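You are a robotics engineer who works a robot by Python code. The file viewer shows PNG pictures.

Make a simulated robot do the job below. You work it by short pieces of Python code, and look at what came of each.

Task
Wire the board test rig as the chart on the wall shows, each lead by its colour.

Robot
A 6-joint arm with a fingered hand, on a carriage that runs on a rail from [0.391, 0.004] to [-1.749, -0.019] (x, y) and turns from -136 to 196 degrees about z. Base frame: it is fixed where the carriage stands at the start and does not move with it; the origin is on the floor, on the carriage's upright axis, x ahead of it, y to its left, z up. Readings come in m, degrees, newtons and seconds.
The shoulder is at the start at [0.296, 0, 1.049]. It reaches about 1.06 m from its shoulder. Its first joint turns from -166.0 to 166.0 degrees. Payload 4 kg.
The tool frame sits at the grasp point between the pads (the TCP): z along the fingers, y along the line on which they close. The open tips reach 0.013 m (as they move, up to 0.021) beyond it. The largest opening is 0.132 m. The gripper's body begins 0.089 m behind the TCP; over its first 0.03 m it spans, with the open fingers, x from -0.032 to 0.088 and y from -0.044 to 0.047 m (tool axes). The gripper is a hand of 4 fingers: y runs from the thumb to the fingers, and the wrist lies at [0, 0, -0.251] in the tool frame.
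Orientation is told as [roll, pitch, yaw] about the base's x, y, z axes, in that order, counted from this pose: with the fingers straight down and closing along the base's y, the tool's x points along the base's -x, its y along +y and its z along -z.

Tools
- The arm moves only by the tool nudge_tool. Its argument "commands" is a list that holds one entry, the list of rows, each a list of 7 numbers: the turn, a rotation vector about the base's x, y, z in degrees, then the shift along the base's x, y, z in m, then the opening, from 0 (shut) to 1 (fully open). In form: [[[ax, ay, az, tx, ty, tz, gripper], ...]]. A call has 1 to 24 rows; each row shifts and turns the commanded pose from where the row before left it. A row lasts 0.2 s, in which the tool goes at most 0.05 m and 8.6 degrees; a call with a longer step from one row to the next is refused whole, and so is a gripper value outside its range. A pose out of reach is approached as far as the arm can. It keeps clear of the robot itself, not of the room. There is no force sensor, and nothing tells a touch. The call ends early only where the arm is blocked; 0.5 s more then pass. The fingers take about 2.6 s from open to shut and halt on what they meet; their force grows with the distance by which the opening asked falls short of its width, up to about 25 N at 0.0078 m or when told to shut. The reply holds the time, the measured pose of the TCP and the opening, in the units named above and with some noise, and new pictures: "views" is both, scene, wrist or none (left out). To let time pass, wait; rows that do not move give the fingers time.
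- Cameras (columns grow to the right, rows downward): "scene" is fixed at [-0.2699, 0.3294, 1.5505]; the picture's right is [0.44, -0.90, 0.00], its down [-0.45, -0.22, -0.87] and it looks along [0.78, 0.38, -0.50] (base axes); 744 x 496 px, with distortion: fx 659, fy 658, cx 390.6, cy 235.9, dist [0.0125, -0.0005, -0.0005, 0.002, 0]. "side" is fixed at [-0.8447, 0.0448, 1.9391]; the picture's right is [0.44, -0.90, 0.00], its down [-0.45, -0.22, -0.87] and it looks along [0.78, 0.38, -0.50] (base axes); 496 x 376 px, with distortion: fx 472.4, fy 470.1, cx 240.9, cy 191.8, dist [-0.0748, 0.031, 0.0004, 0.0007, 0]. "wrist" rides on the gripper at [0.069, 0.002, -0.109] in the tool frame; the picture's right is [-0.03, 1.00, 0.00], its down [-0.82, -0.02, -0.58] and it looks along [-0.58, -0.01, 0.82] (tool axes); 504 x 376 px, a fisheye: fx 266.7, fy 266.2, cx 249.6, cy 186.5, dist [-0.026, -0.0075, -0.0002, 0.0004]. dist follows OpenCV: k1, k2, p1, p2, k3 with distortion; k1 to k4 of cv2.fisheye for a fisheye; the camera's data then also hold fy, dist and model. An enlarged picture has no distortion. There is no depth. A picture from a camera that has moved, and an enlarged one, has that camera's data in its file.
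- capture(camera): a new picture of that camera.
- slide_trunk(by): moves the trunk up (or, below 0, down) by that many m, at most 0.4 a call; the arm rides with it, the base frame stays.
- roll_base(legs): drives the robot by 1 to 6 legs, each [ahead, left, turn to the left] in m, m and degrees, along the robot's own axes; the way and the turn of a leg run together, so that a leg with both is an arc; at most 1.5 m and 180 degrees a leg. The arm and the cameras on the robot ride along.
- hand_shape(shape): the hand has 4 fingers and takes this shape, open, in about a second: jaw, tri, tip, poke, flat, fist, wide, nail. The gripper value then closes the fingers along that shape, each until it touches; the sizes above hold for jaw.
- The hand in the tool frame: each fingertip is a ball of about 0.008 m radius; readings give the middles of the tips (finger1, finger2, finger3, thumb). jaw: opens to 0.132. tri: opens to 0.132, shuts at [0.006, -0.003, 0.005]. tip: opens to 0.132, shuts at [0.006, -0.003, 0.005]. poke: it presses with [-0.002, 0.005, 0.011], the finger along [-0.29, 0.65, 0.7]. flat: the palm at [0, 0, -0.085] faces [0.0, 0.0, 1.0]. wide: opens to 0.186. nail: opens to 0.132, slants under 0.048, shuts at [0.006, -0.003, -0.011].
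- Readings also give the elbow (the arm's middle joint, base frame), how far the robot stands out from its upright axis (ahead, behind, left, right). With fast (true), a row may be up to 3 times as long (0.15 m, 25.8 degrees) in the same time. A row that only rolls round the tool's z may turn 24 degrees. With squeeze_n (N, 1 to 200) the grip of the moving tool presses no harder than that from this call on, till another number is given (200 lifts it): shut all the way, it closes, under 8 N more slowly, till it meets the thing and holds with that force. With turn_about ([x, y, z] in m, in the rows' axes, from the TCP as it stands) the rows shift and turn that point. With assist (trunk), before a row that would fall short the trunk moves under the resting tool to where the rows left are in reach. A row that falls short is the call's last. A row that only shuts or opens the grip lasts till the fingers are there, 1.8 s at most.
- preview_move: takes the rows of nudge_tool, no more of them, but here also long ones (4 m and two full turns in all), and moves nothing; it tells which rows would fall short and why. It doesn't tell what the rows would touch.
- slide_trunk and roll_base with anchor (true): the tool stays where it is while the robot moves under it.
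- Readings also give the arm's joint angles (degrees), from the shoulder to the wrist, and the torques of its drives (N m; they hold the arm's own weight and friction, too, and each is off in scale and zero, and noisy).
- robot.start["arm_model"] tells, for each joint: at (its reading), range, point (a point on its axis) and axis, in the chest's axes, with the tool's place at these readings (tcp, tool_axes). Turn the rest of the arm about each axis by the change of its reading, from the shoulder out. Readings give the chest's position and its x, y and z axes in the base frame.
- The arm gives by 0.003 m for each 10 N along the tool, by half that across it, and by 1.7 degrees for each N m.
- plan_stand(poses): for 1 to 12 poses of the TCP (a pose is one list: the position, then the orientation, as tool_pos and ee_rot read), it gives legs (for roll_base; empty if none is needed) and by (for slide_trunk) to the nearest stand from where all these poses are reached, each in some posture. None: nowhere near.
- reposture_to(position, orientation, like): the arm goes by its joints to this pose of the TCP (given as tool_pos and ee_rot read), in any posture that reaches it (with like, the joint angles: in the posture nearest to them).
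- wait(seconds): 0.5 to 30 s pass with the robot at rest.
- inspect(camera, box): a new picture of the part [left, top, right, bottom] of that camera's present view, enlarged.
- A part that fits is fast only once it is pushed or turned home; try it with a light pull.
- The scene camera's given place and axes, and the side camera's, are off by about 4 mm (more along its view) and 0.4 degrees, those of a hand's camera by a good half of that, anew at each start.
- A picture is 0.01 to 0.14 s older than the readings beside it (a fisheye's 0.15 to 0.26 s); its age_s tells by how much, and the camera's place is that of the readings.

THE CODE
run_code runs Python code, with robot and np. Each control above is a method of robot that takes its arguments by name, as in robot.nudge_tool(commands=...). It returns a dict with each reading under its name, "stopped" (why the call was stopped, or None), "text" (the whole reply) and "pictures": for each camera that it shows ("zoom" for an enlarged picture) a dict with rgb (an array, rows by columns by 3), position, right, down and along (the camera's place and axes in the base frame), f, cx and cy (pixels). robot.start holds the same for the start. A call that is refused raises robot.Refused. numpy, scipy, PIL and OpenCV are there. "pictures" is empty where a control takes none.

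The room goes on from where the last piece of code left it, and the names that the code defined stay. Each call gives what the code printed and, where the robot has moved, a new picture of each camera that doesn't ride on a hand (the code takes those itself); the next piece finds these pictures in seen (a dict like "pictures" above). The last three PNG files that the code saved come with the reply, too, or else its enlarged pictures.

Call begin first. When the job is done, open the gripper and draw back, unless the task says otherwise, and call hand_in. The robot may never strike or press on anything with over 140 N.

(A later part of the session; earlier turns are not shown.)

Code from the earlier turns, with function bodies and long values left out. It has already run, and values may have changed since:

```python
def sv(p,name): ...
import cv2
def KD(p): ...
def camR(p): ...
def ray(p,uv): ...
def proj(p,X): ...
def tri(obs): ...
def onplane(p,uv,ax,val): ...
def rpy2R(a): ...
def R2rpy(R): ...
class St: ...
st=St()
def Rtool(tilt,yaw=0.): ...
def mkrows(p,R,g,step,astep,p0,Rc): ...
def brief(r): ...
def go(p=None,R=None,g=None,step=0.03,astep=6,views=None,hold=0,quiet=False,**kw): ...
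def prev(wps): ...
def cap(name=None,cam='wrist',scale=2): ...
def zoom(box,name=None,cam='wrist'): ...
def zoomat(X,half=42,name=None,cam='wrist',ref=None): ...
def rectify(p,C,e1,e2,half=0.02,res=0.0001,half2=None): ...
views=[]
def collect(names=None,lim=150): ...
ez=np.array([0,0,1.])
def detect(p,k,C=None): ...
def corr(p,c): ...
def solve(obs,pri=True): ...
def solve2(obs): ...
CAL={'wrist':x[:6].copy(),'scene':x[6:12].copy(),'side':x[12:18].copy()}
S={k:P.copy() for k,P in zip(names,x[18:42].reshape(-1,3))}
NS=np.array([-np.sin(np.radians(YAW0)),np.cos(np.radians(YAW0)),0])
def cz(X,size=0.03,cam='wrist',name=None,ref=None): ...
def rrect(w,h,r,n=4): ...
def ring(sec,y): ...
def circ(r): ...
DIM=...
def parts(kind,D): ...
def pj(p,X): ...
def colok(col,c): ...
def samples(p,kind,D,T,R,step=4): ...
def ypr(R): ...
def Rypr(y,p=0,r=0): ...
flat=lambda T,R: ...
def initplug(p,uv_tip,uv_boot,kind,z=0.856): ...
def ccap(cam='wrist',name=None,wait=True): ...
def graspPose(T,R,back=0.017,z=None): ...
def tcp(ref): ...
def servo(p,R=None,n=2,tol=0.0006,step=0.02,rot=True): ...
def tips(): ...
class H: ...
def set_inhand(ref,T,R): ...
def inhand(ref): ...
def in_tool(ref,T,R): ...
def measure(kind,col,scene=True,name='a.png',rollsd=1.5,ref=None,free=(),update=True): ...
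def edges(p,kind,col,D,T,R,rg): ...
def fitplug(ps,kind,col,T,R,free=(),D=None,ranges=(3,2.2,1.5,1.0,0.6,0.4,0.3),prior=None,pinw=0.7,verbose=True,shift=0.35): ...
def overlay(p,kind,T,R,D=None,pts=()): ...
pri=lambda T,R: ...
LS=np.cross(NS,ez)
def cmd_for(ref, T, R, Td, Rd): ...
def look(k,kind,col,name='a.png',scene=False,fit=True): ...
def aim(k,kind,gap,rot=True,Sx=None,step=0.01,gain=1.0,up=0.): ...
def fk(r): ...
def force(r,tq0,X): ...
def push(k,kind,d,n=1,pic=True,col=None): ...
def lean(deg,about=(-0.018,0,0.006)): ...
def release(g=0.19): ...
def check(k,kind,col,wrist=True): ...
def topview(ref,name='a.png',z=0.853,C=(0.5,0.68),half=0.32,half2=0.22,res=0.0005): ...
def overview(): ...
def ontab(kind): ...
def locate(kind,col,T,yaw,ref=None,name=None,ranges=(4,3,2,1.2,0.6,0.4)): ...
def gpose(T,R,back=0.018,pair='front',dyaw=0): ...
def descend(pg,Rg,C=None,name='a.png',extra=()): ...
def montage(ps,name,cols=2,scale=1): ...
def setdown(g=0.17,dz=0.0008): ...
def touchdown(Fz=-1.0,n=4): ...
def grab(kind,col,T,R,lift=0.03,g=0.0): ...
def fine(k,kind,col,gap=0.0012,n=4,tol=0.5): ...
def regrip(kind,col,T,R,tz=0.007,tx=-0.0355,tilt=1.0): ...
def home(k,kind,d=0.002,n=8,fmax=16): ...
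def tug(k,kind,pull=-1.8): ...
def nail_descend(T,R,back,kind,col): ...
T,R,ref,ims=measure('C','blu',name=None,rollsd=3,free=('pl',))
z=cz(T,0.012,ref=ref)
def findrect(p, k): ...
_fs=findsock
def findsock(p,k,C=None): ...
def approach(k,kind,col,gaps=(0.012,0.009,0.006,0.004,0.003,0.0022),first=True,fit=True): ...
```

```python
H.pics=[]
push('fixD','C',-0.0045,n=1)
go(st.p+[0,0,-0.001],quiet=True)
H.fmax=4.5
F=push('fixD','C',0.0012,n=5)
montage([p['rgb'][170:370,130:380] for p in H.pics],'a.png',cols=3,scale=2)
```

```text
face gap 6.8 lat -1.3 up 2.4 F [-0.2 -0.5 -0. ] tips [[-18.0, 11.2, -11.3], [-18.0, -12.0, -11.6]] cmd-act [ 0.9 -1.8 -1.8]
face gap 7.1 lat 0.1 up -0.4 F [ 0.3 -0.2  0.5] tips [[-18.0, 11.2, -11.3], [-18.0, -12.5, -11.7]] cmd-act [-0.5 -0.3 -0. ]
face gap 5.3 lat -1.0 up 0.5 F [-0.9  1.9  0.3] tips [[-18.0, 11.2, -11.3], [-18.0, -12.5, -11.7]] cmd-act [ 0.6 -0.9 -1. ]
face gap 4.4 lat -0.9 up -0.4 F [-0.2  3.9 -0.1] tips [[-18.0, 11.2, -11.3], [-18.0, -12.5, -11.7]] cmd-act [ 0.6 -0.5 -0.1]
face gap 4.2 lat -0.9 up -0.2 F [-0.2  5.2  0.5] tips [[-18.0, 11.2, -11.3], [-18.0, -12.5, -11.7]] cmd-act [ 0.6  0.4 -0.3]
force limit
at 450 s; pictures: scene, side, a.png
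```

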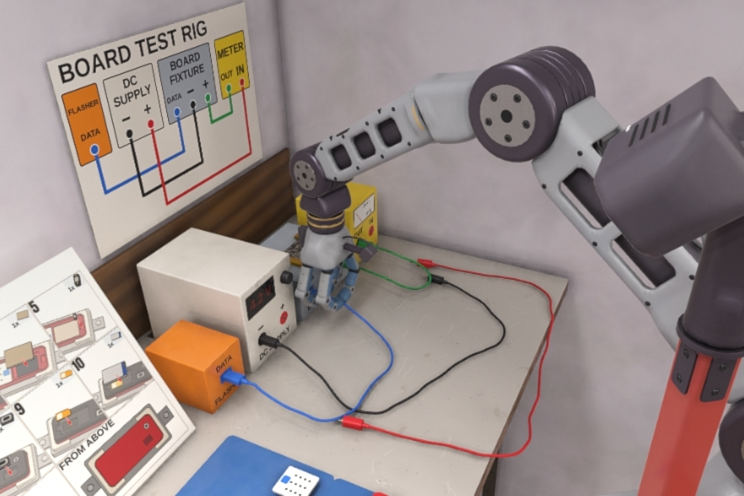

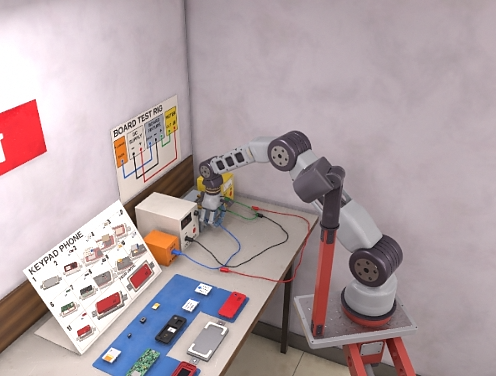

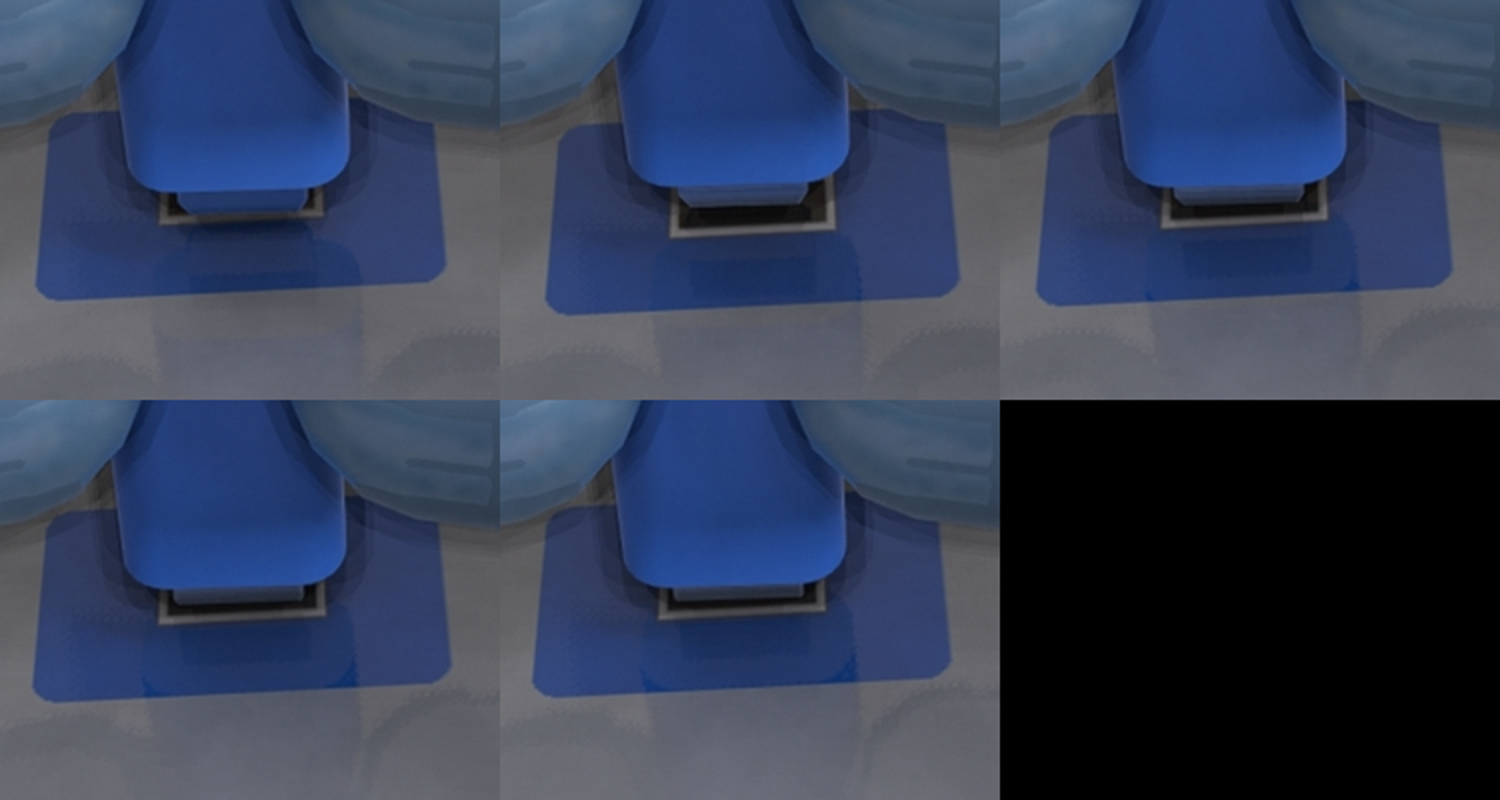

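```python
H.pics=[]
go(st.p+[0,0,0.0002],quiet=True,squeeze_n=20)
home('fixD','C',d=0.0013,n=6,fmax=14)
montage(H.pics,'a.png',cols=3)
```

```text
face gap 2.7 lat -0.9 up -0.8 F [-0.4  6.5  0.8] tips [[-18.0, 11.2, -11.3], [-18.0, -12.5, -11.7]] cmd-act [0.6 0.3 0.4]
face gap 2.4 lat -0.3 up 0.5 F [0.6 7.9 1. ] tips [[-18.0, 11.2, -11.3], [-18.0, -12.5, -11.7]] cmd-act [-0.1  1.2 -0.9]
face gap 2.0 lat -0.1 up -0.1 F [0.5 8.4 0.5] tips [[-17.6, 10.3, -10.8], [-17.8, -11.8, -11.7]] cmd-act [-0.4  2.1 -0.3]
face gap 0.6 lat -0.4 up -0.1 F [0.3 8.2 0.2] tips [[-17.6, 10.3, -10.8], [-17.8, -11.8, -11.7]] cmd-act [-0.   2.  -0.1]
face gap -1.6 lat 0.3 up -0.4 F [ 1.6  9.9 -0.4] tips [[-17.6, 10.3, -10.8], [-17.8, -11.8, -11.7]] cmd-act [-0.8  1.1  0.1]
face gap -1.6 lat 0.3 up -0.4 F [ 1.4  9.7 -0.2] tips [[-17.6, 10.3, -10.8], [-17.8, -11.8, -11.7]] cmd-act [-0.8  2.4  0.1]
at 456 s; pictures: scene, side, a.png
```

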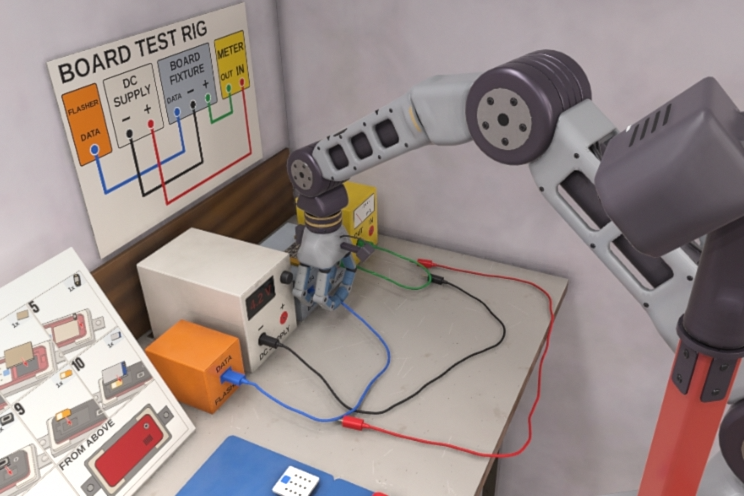

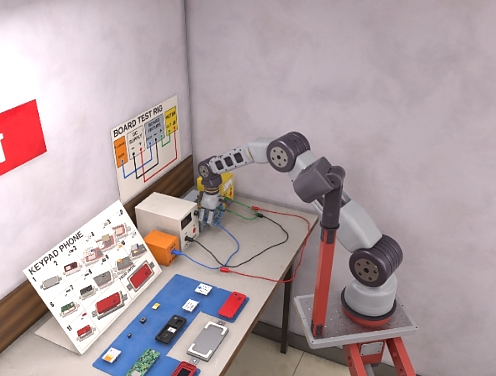

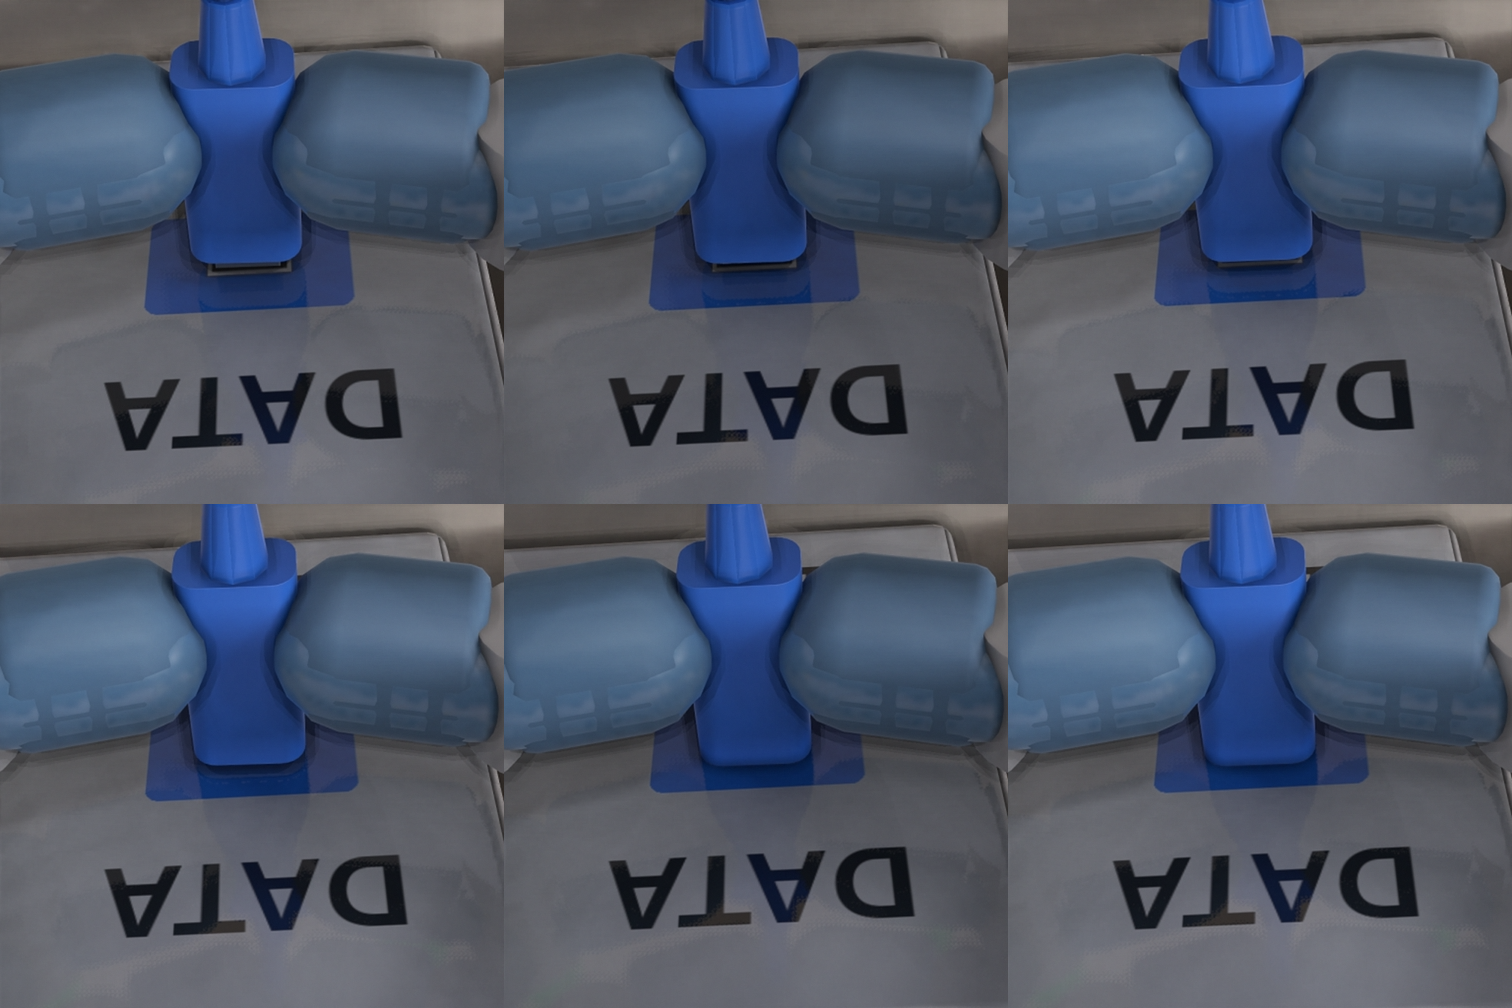

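```python
H.pics=[]
home('fixD','C',d=0.001,n=2,fmax=13)
H.pics=H.pics[-1:]
tug('fixD','C',pull=-1.3)
def release(g=0.19,back=0.016):
    go(g=g,hold=4,quiet=True); ref=ccap(); print('open',tips(),st.last['grip_width'])
    z=cz(inhand(ref)[0],0.03,ref=ref)
    go(st.p-back*NS+[0,0,0.010],step=0.005,quiet=True); go(st.p-0.006*NS+[0,0,0.025],step=0.008,quiet=True); go(st.p-0.03*NS+[0,0,0.04],step=0.02,quiet=True)
    return z
H.pics.append(release(g=0.2))
ref=overview()
r=robot.hand_shape(shape='jaw'); st.g=1.0
ps=check('fixD','C','blu',wrist=False)
montage(H.pics+ps,'b.png')
```

```text
face gap -1.7 lat 0.2 up -0.5 F [ 0.6 14.2 -1. ] tips [[-17.6, 10.3, -10.8], [-17.8, -11.8, -11.7]] cmd-act [-0.7  3.3  0.2]
face gap -1.6 lat 0.3 up 0.1 F [0.1 6.  1.1] tips [[-17.6, 10.3, -10.8], [-17.8, -11.8, -11.7]] cmd-act [-0.7  0.4 -0.4]
face gap -1.4 lat 0.2 up 0.1 F [-0.3  0.5  0.2] tips [[-17.6, 10.3, -10.8], [-17.8, -11.8, -11.7]] cmd-act [-0.6 -0.9 -0.3]
face gap -1.6 lat 0.5 up -0.3 F [-2.1 -1.6  0.2] tips [[-17.6, 10.3, -10.8], [-17.8, -11.8, -11.7]] cmd-act [-0.9 -1.8  0.1]
face gap -1.7 lat 0.4 up -0.4 F [-2.5  4.5 -0.2] tips [[-17.6, 10.3, -10.8], [-17.8, -11.8, -11.7]] cmd-act [-0.7  0.1  0.1]
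open [[18.2, 22.0, -10.9], [-17.0, 21.1, -11.3], [-17.9, -20.9, -11.1], [17.5, -21.3, -10.8]] 0.0274
T [0.5003 0.8708 0.8941] ypr [1.66 1.62 2.56] n [110] mad 0.024 shift [] {}
fixD face gap -0.33 lat -0.18 up 0.29
at 471 s; pictures: scene, side, a.png, b.png
```

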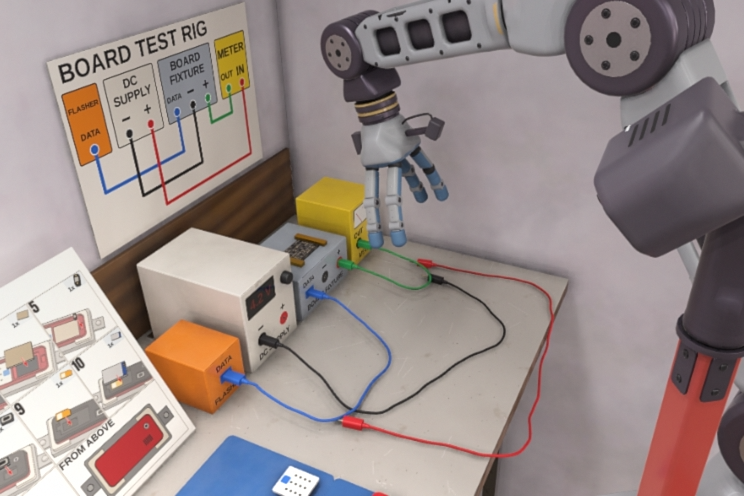

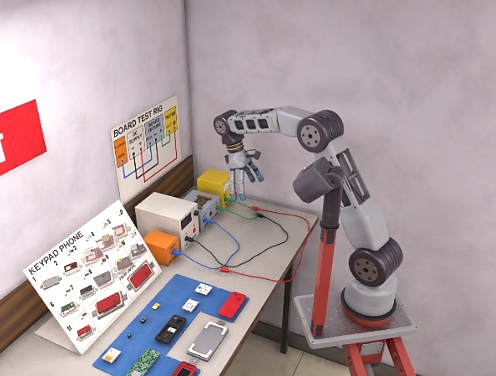

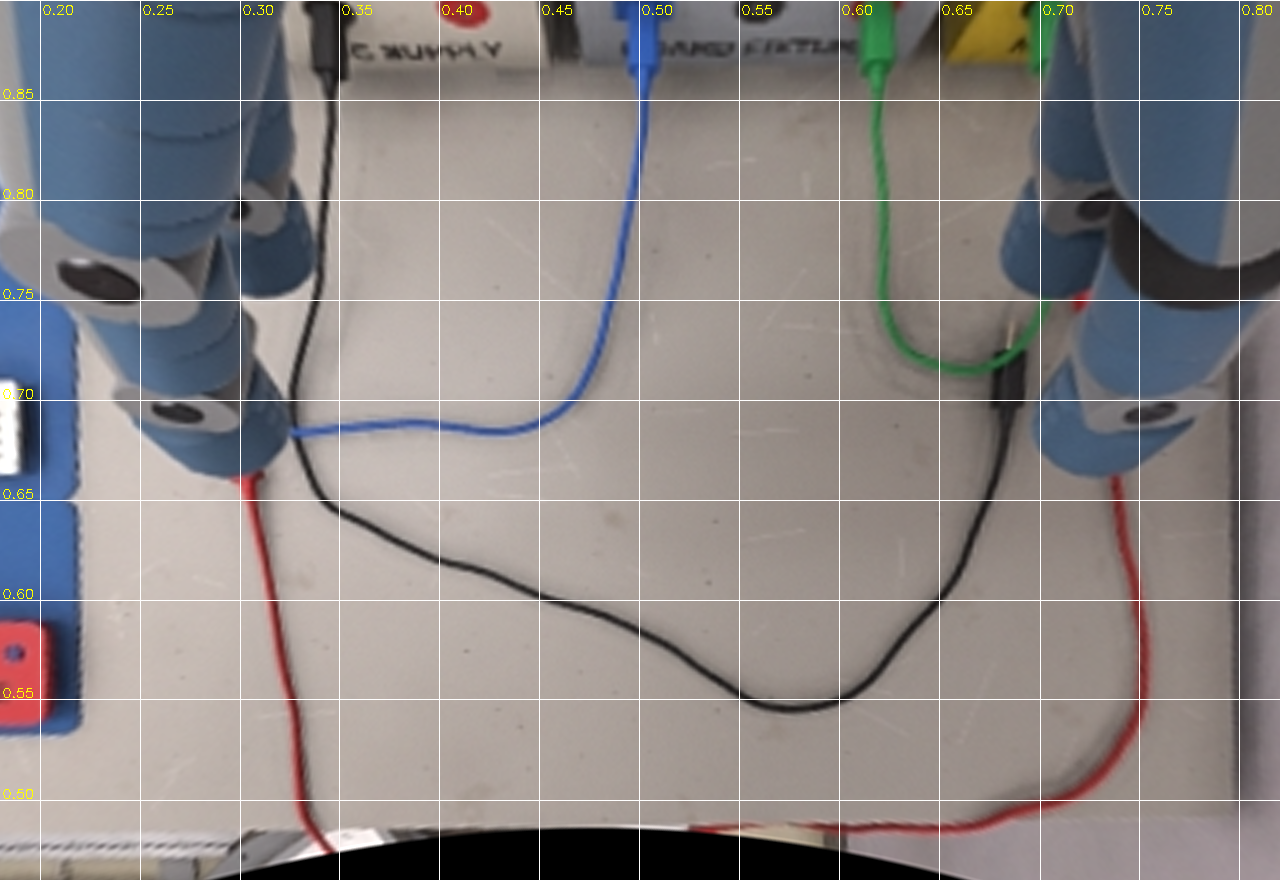

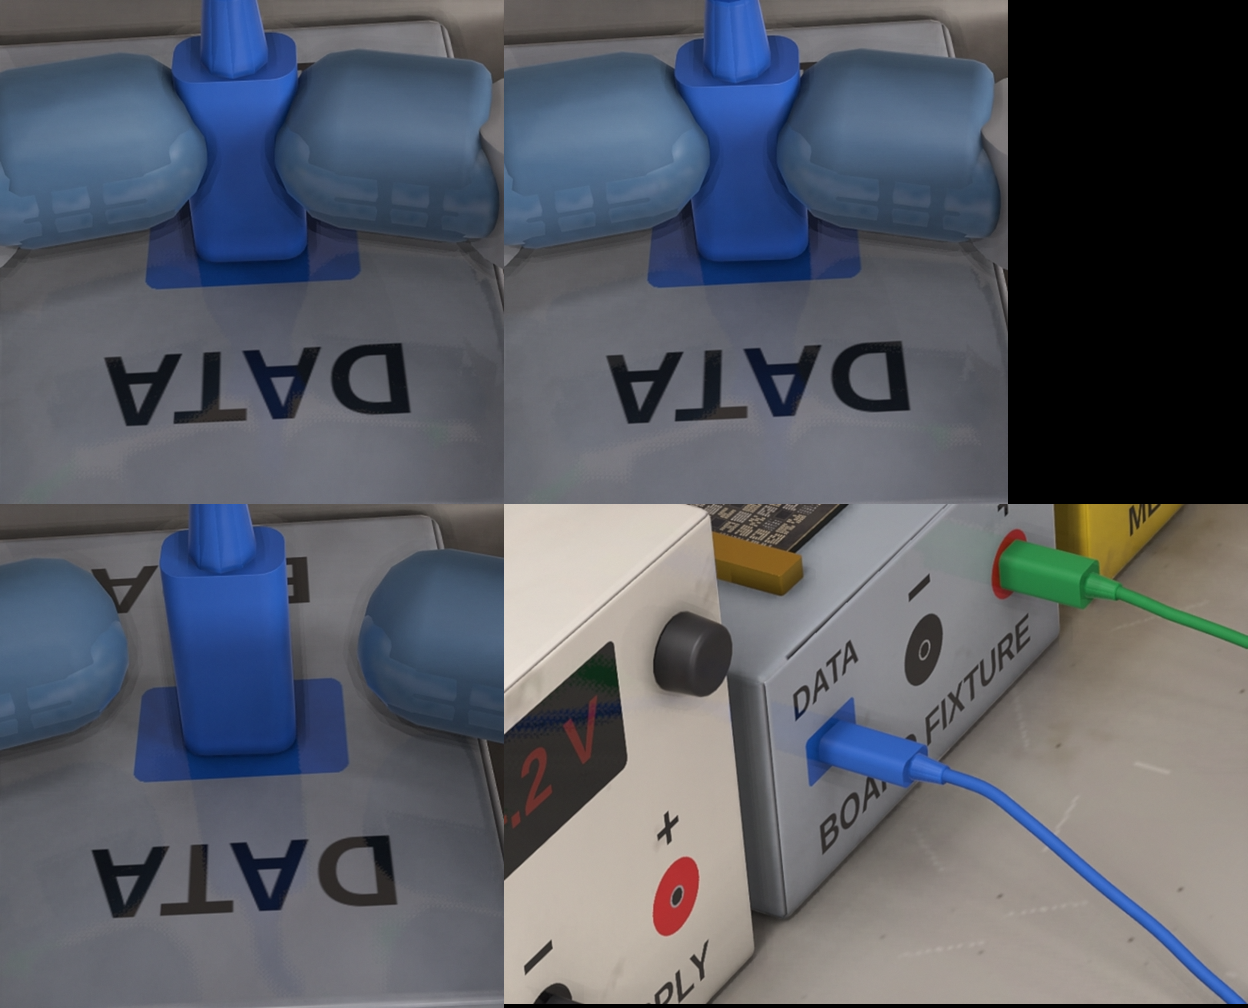

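```python
go([0.68,0.68,0.98],Rtool(0,-2),g=0.17,quiet=True); go([0.682,0.69,0.925],Rtool(0,-2),hold=2)
ref=ccap(); Tb,Rb=locate('ban','blk',(0.6835,0.7235),-2,ref=ref,ranges=(2,1.2,0.6,0.4))
im=topview(ref,None,z=0.8625,C=(0.685,0.705),half=0.04,half2=0.04,res=0.0001)
montage([H.loc,im],'a.png')
```

```text
t 473.7 pos [0.6831, 0.6918, 0.9252] err [1.1 1.8 0.2] rot [-0.1, -0.2, 87.6] w 0.0211 tq [0.79, -24.81, -0.76, -8.81, 0.02, -0.19, -0.1] 
T [0.6841 0.7242 0.8561] ypr [-2.24 -0.   -0.  ] n [69] mad 0.079 shift [] {}
at 474 s; pictures: scene, side, a.png
```

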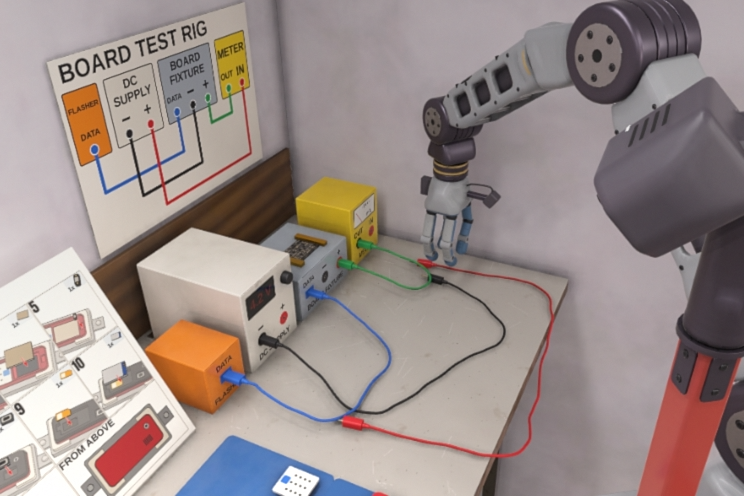

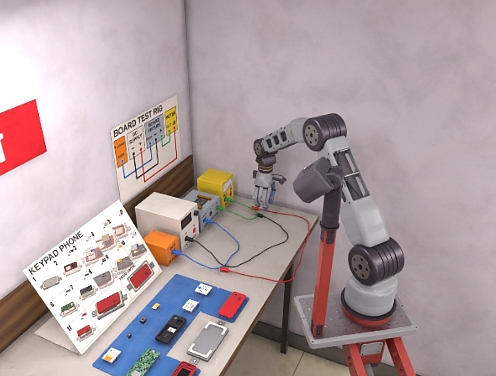

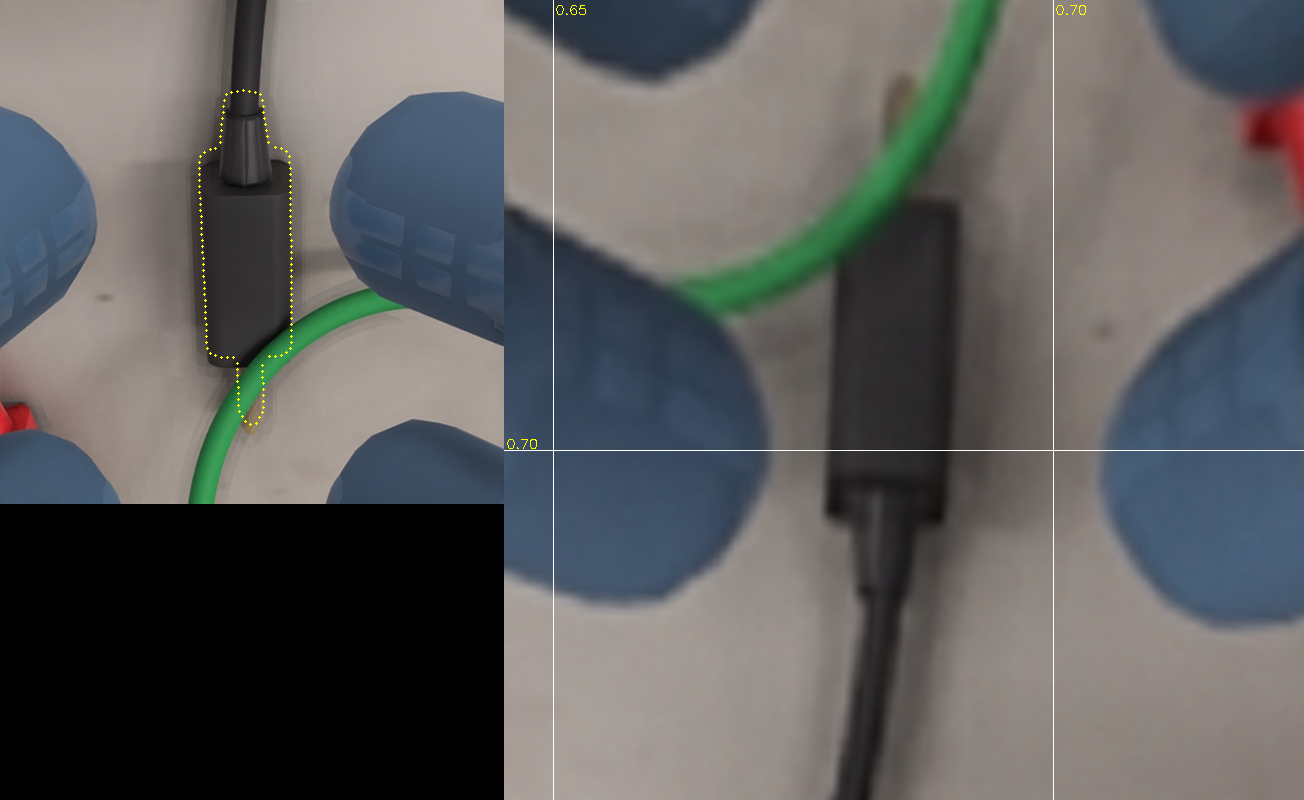

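```python
Tb=np.array([0.6843,0.7252,0.856]); Rb=Rypr(-2.2)
pg,Rg_=gpose(Tb,Rb,0.0225)
descend(pg,Rg_,name='b.png')
ref=touchdown(Fz=-2.0,n=6)
z=cz(Tb-0.02*Rb[:,1],0.04,ref=ref,name='a.png')
```

```text
tcp [0.6813 0.6851 0.8826] err mm [-0.6  0.4 -0.7] rpy [-0.15 -0.04 87.64] tq [0.73, -24.63, -0.8, -8.7, 0.01, -0.09, -0.13]
tcp [0.6813 0.6842 0.8699] err mm [-0.7 -0.5 -0.4] rpy [-0.2  -0.19 87.62] tq [0.77, -24.42, -0.77, -8.7, 0.01, -0.08, -0.12]
down [-0.002  -0.0003  0.0004] F [-0.1 -0.1  0.3] [[18.4, 19.1, 5.8], [-17.9, 19.2, 5.6], [-18.4, -19.0, 5.4], [19.4, -18.7, 5.8]]
 z 0.8657 [-0.  -0.1  0.2]
 z 0.8646 [-0.  -0.   0.3]
 z 0.8643 [ 0.  -0.2 -1.9]
 z 0.8641 [-0.1 -0.9 -4.3]
at 484 s; pictures: scene, side, b.png, a.png
```

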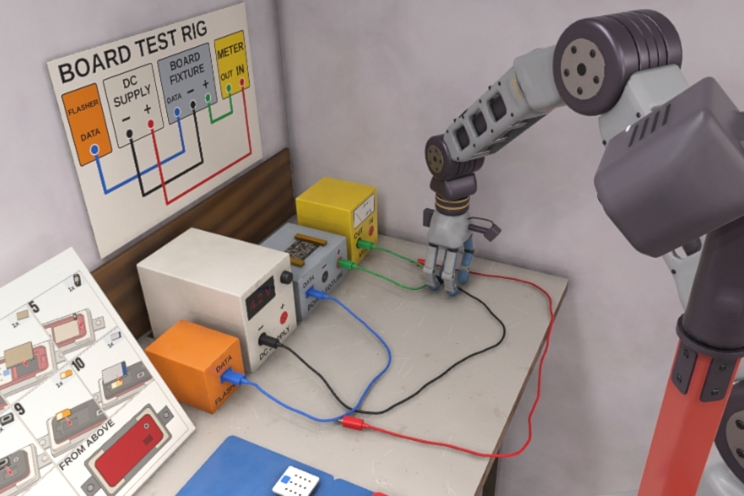

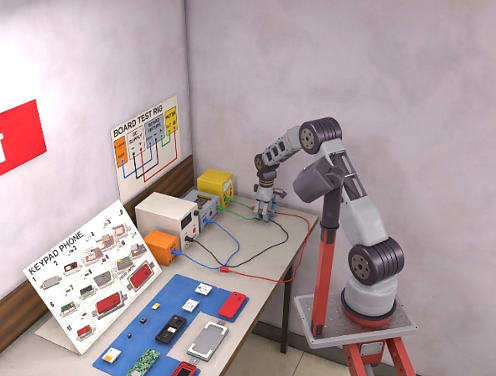

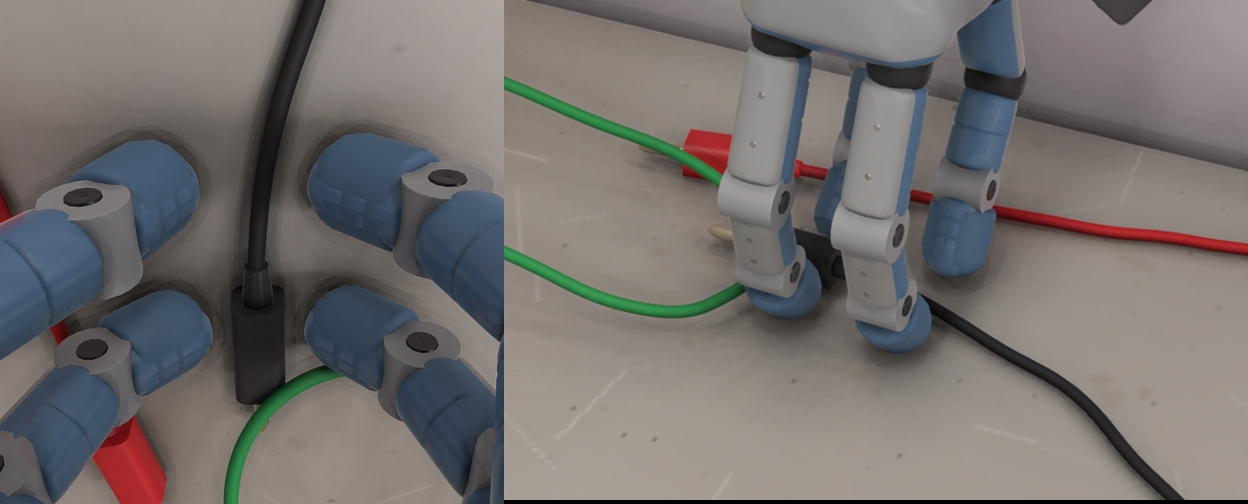

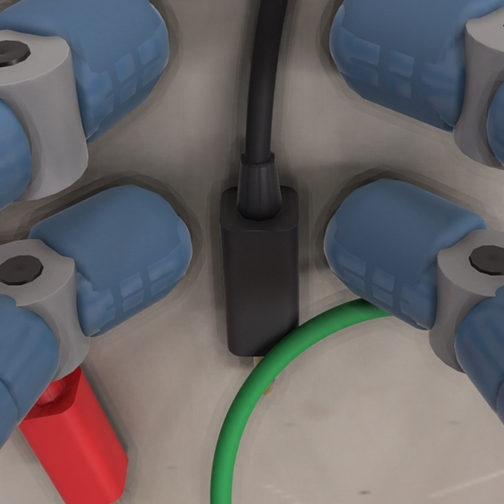

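```python
go(st.p+[0,0,0.0006],quiet=True,squeeze_n=16)
ref=ccap(); set_inhand(ref,Tb,Rb)
go(g=0.0,hold=4,quiet=True); print(tips())
go(st.p+[0,0,0.003],step=0.002,quiet=True)
go(st.p+[-0.003,-0.042,0],step=0.005,quiet=True)
ref=ccap(); z=cz(inhand(ref)[0],0.04,ref=ref)
go(st.p+[0,0,0.02],step=0.006,quiet=True)
T,R,ref,ims=measure('ban','blk',scene=False,name=None); montage([z]+ims+[ref],'a.png',cols=3)
```

```text
[[18.0, 8.0, 5.6], [-18.5, 11.8, 4.6], [-18.0, -11.1, 5.0], [18.0, -3.7, 6.0]]
T [0.6798 0.6827 0.8773] ypr [-5.01 -0.07 -1.02] n [133] mad 0.025 shift [] {}
in tool [-41.36  -1.9   10.64] [-2.72 -0.25 -0.86] tips [[18.0, 8.0, 5.6], [-18.5, 11.8, 4.6], [-18.0, -11.1, 5.0], [17.7, -2.8, 6.0]]
at 492 s; pictures: scene, side, a.png
```

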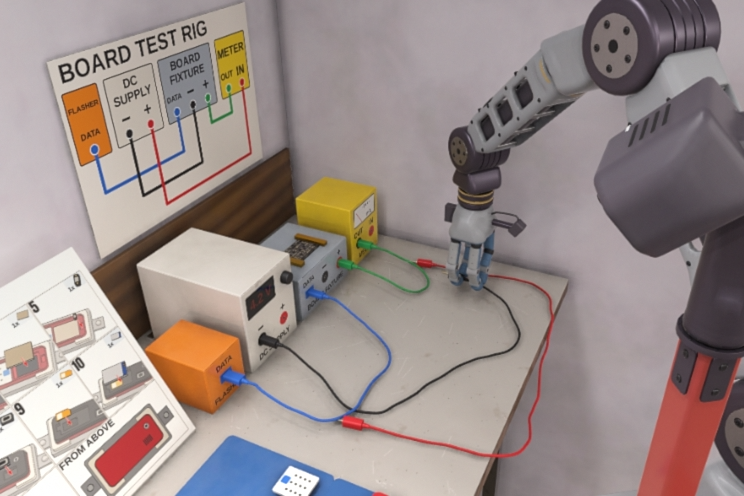

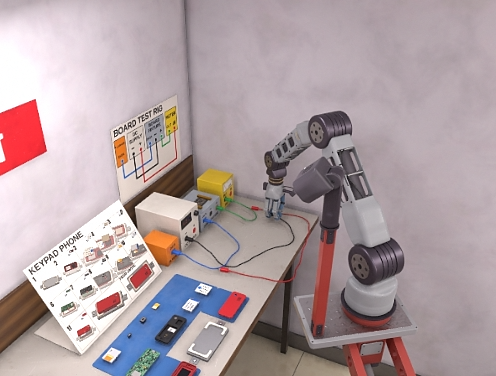

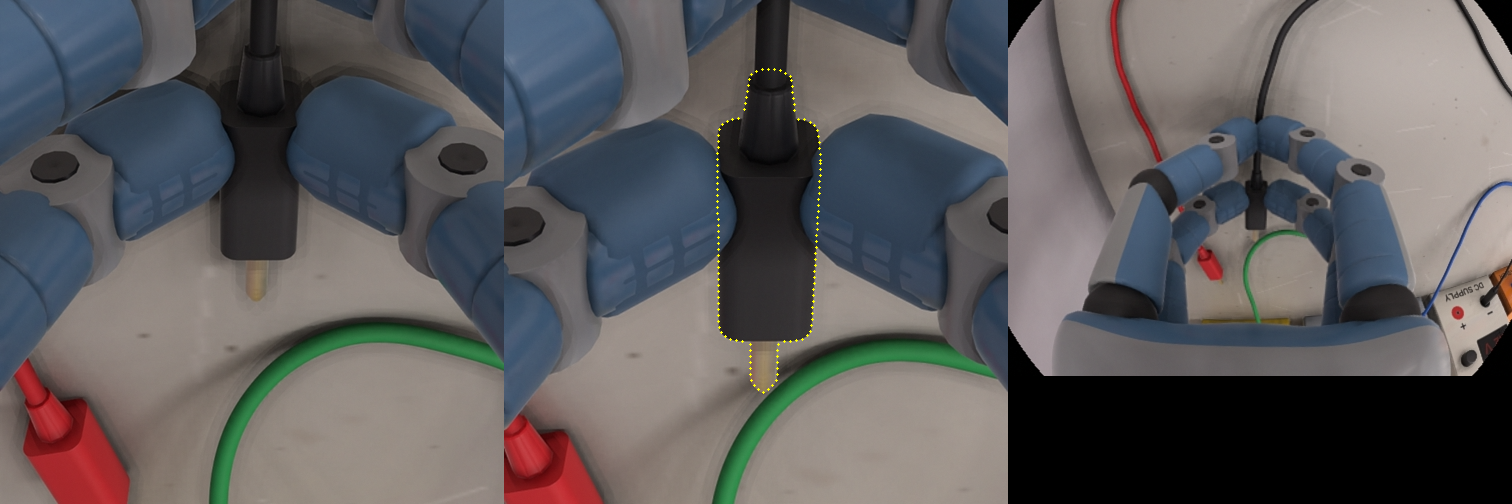

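```python
go(st.p+[0,0,0.022],step=0.008,quiet=True)
go([0.57,0.67,0.91],Rtool(0,15),step=0.012,astep=4,quiet=True)
go([0.56,0.74,0.91],Rtool(0,22),step=0.012,astep=4)
T,R,ref,ims=measure('ban','blk',name='b.png')
H.ref=ref; H.T,H.Rw=T,R
approach('fix-','ban','blk',gaps=(0.01,0.006,0.004,0.0022))
```

```text
t 497.2 pos [0.5606, 0.7421, 0.91] err [0.6 2.1 0. ] rot [0.0, 0.0, 111.9] w 0.0 tq [0.86, -24.5, -0.76, -8.55, 0.1, -0.15, -0.14] 
T [0.5473 0.7817 0.9005] ypr [19.32 -0.26 -1.25] n [159, 111] mad 0.037 shift [[0.18, -1.05, -0.54]] {}
in tool [-40.91  -1.92  10.49] [-2.58 -0.44 -1.1 ] tips [[18.0, 8.0, 5.6], [-18.5, 11.8, 4.6], [-18.0, -11.1, 5.0], [17.7, -2.8, 6.0]]
tip-socket lat -1.12 ax -25.40 up 0.27 | ypr [ 0.2092 -0.46   -1.12  ] | sock [0.68 0.01 0.94] 90 0.02 | tool [-41.05  -1.91  10.41] [-2.51 -0.76 -1.14] | tq [0.81, -26.26, -0.7, -9.04, 0.02, -0.1, -0.16]
tip-socket lat 0.67 ax -14.11 up 0.46 | ypr [-0.3008  0.07   -1.2   ] | sock [0.21 0.   0.22] 90 0.0 | tool [-41.02  -1.87  10.52] [-2.5  -0.9  -1.08] | tq [0.74, -26.33, -0.74, -9.08, 0.01, -0.11, -0.13]
tip-socket lat 0.10 ax -10.53 up -0.81 | ypr [-0.2808  0.3    -1.3   ] | sock [ 0.37  0.   -0.12] 87 0.01 | tool [-41.08  -1.86  10.5 ] [-2.48 -0.73 -1.09] | tq [0.76, -26.61, -0.65, -9.15, 0.02, -0.13, -0.13]
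tip-socket lat 0.23 ax -5.35 up -0.48 | ypr [-0.3508  0.33   -1.38  ] | sock [-0.15 -0.    0.98] 85 -0.02 | tool [-41.1   -1.93  10.54] [-2.54 -0.53 -1.16] | tq [0.77, -26.97, -0.64, -9.2, 0.01, -0.13, -0.14]
tip-socket lat -0.31 ax -4.88 up -0.56 | ypr [-0.2308  0.54   -1.41  ] | sock [0.56 0.01 0.01] 85 0.05 | tool [-41.14  -1.92  10.49] [-2.53 -0.39 -1.13] | tq [0.8, -26.94, -0.72, -9.36, 0.03, -0.11, -0.13]
tip-socket lat -0.26 ax -2.41 up -0.92 | ypr [-0.3308  0.55   -1.3   ] | sock [0.5  0.01 0.34] 84 0.02 | tool [-41.13  -1.91  10.49] [-2.51 -0.42 -1.17] | tq [0.72, -27.05, -0.7, -9.28, 0.04, -0.14, -0.13]
filtered lat,ax,up -0.08 -2.26 -0.27
at 506 s; pictures: scene, side, b.png, a.png
```

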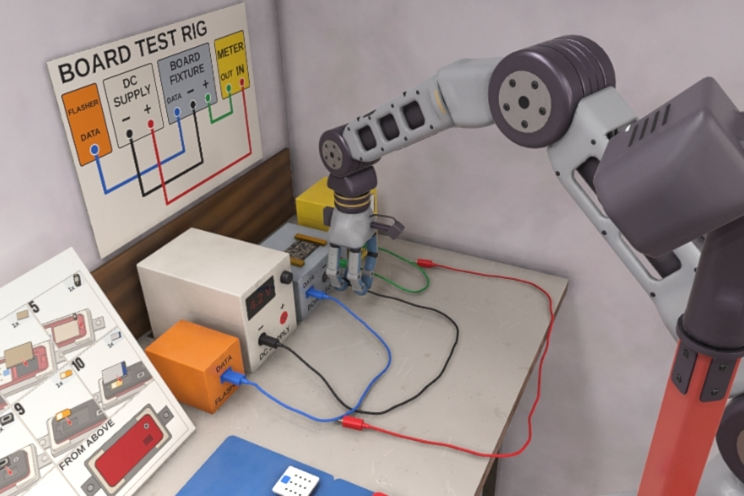

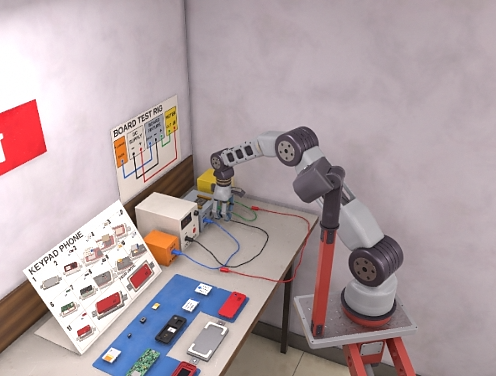

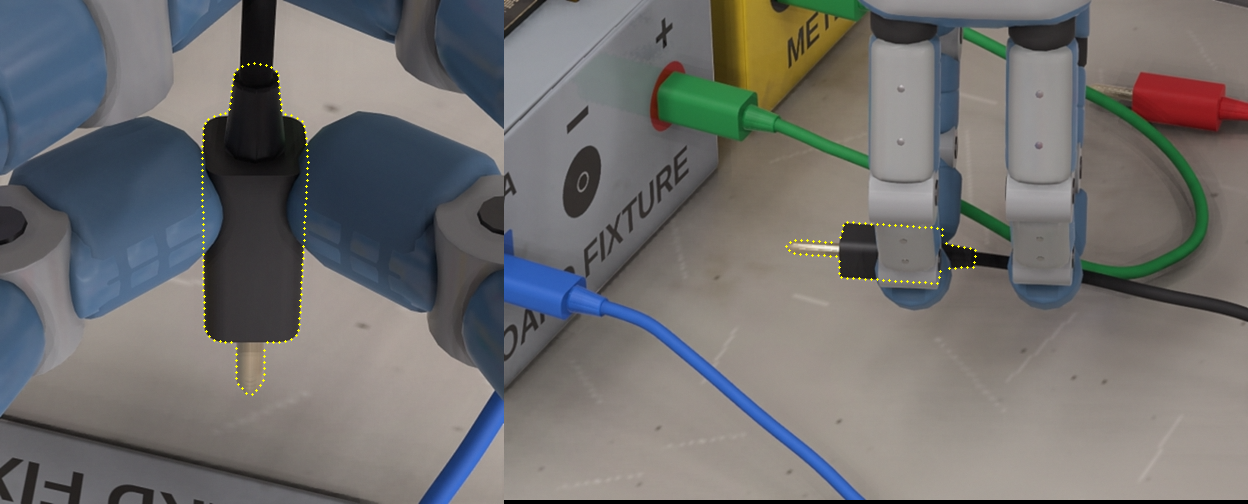

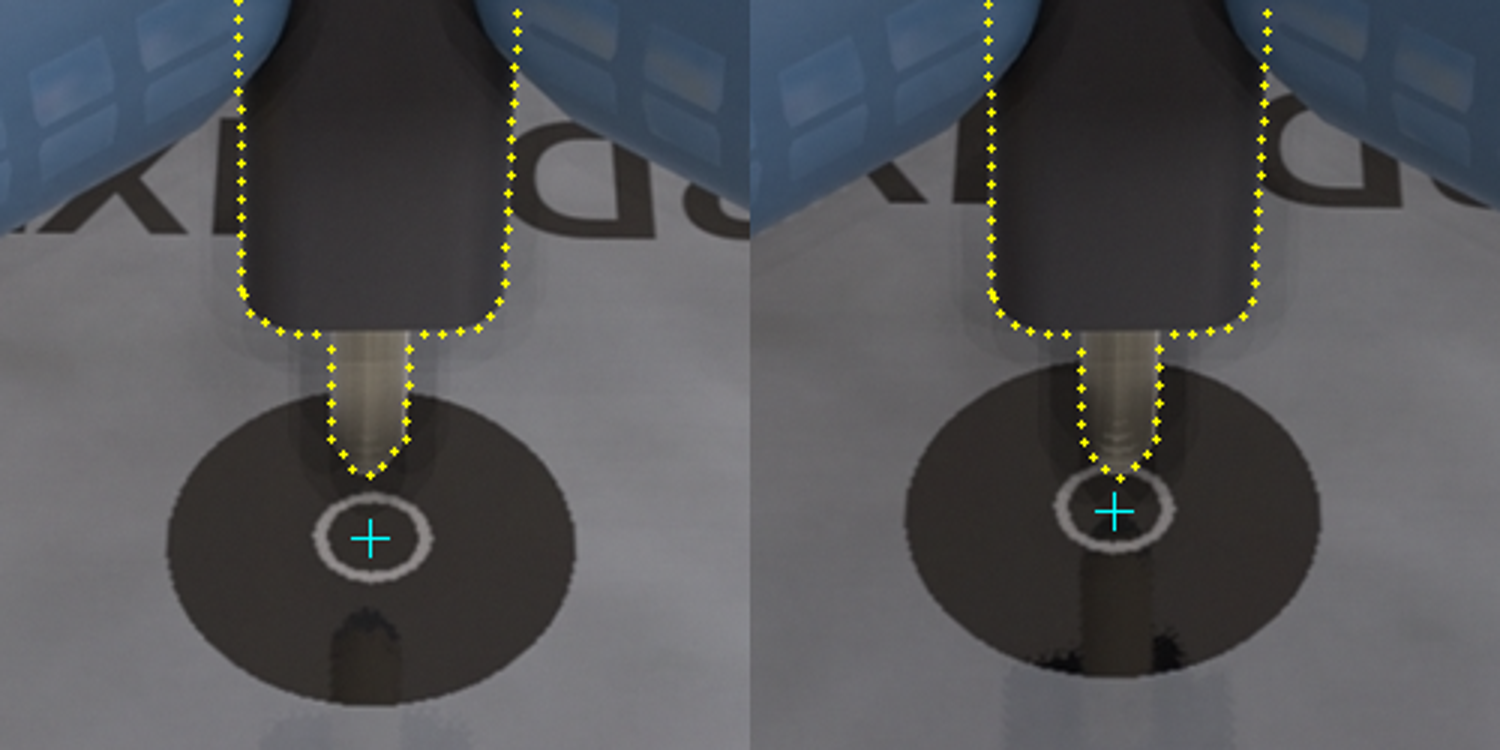

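```python
H.tq0=np.array(st.last['joint torques']); H.pics=[]; H.fmax=7
go(st.p+[0.0002,0,0.0004],quiet=True,squeeze_n=18)
F=push('fix-','ban',0.003,n=4)
if F[1]<7: print(home('fix-','ban',n=8))
montage(H.pics,'a.png',cols=4)
```

```text
face gap 15.6 lat -0.9 up -0.6 F [ 0.  -0.1 -0.1] tips [[-18.5, 11.8, 4.6], [-18.0, -11.1, 5.0]] cmd-act [ 0.7 -1.7  0.1]
face gap 12.8 lat 0.3 up -0.8 F [-0.1  0.4 -0.1] tips [[-18.5, 11.8, 4.6], [-18.0, -11.1, 5.0]] cmd-act [-0.4 -1.5  0.4]
face gap 10.8 lat -0.1 up -0.3 F [0.2 2.7 0.1] tips [[-18.5, 11.8, 4.6], [-18.0, -11.1, 5.0]] cmd-act [ 0.  -0.5 -0.2]
face gap 8.3 lat 1.3 up 0.8 F [0.6 2.5 0.5] tips [[-18.5, 11.8, 4.6], [-18.0, -11.1, 5.0]] cmd-act [-1.5 -0.1 -1.4]
face gap 6.4 lat 0.4 up 0.3 F [ 0.2  3.3 -0.1] tips [[-18.5, 11.8, 4.6], [-18.0, -11.1, 5.0]] cmd-act [-0.7  0.1 -0.9]
face gap 5.0 lat 0.7 up 0.3 F [ 1.1  6.  -0.1] tips [[-18.5, 11.8, 4.6], [-18.0, -11.1, 5.0]] cmd-act [-0.9  0.7 -0.8]
face gap 3.7 lat 2.0 up -1.5 F [ 1.2  8.9 -0.1] tips [[-18.5, 11.8, 4.6], [-17.5, -10.2, 5.1]] cmd-act [-2.3  1.3  0.7]
face gap 1.0 lat 0.3 up 0.8 F [0.8 8.3 0.5] tips [[-18.5, 11.8, 4.6], [-17.5, -10.2, 5.1]] cmd-act [-0.6  0.6 -1.5]
face gap -0.6 lat 1.8 up 0.4 F [0.9 8.2 0.2] tips [[-18.5, 11.8, 4.6], [-17.5, -10.2, 5.1]] cmd-act [-2.   1.  -1.2]
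face gap -2.4 lat 1.6 up 0.0 F [ 1.1 12.7 -0.5] tips [[-18.5, 11.8, 4.6], [-17.5, -10.2, 5.1]] cmd-act [-2.   1.2 -0.8]
face gap -1.1 lat 1.4 up 0.6 F [ 1.8 18.4 -1.5] tips [[-18.5, 11.8, 4.6], [-17.5, -10.2, 5.1]] cmd-act [-1.7  4.5 -1.5]
True
at 518 s; pictures: scene, side, a.png
```

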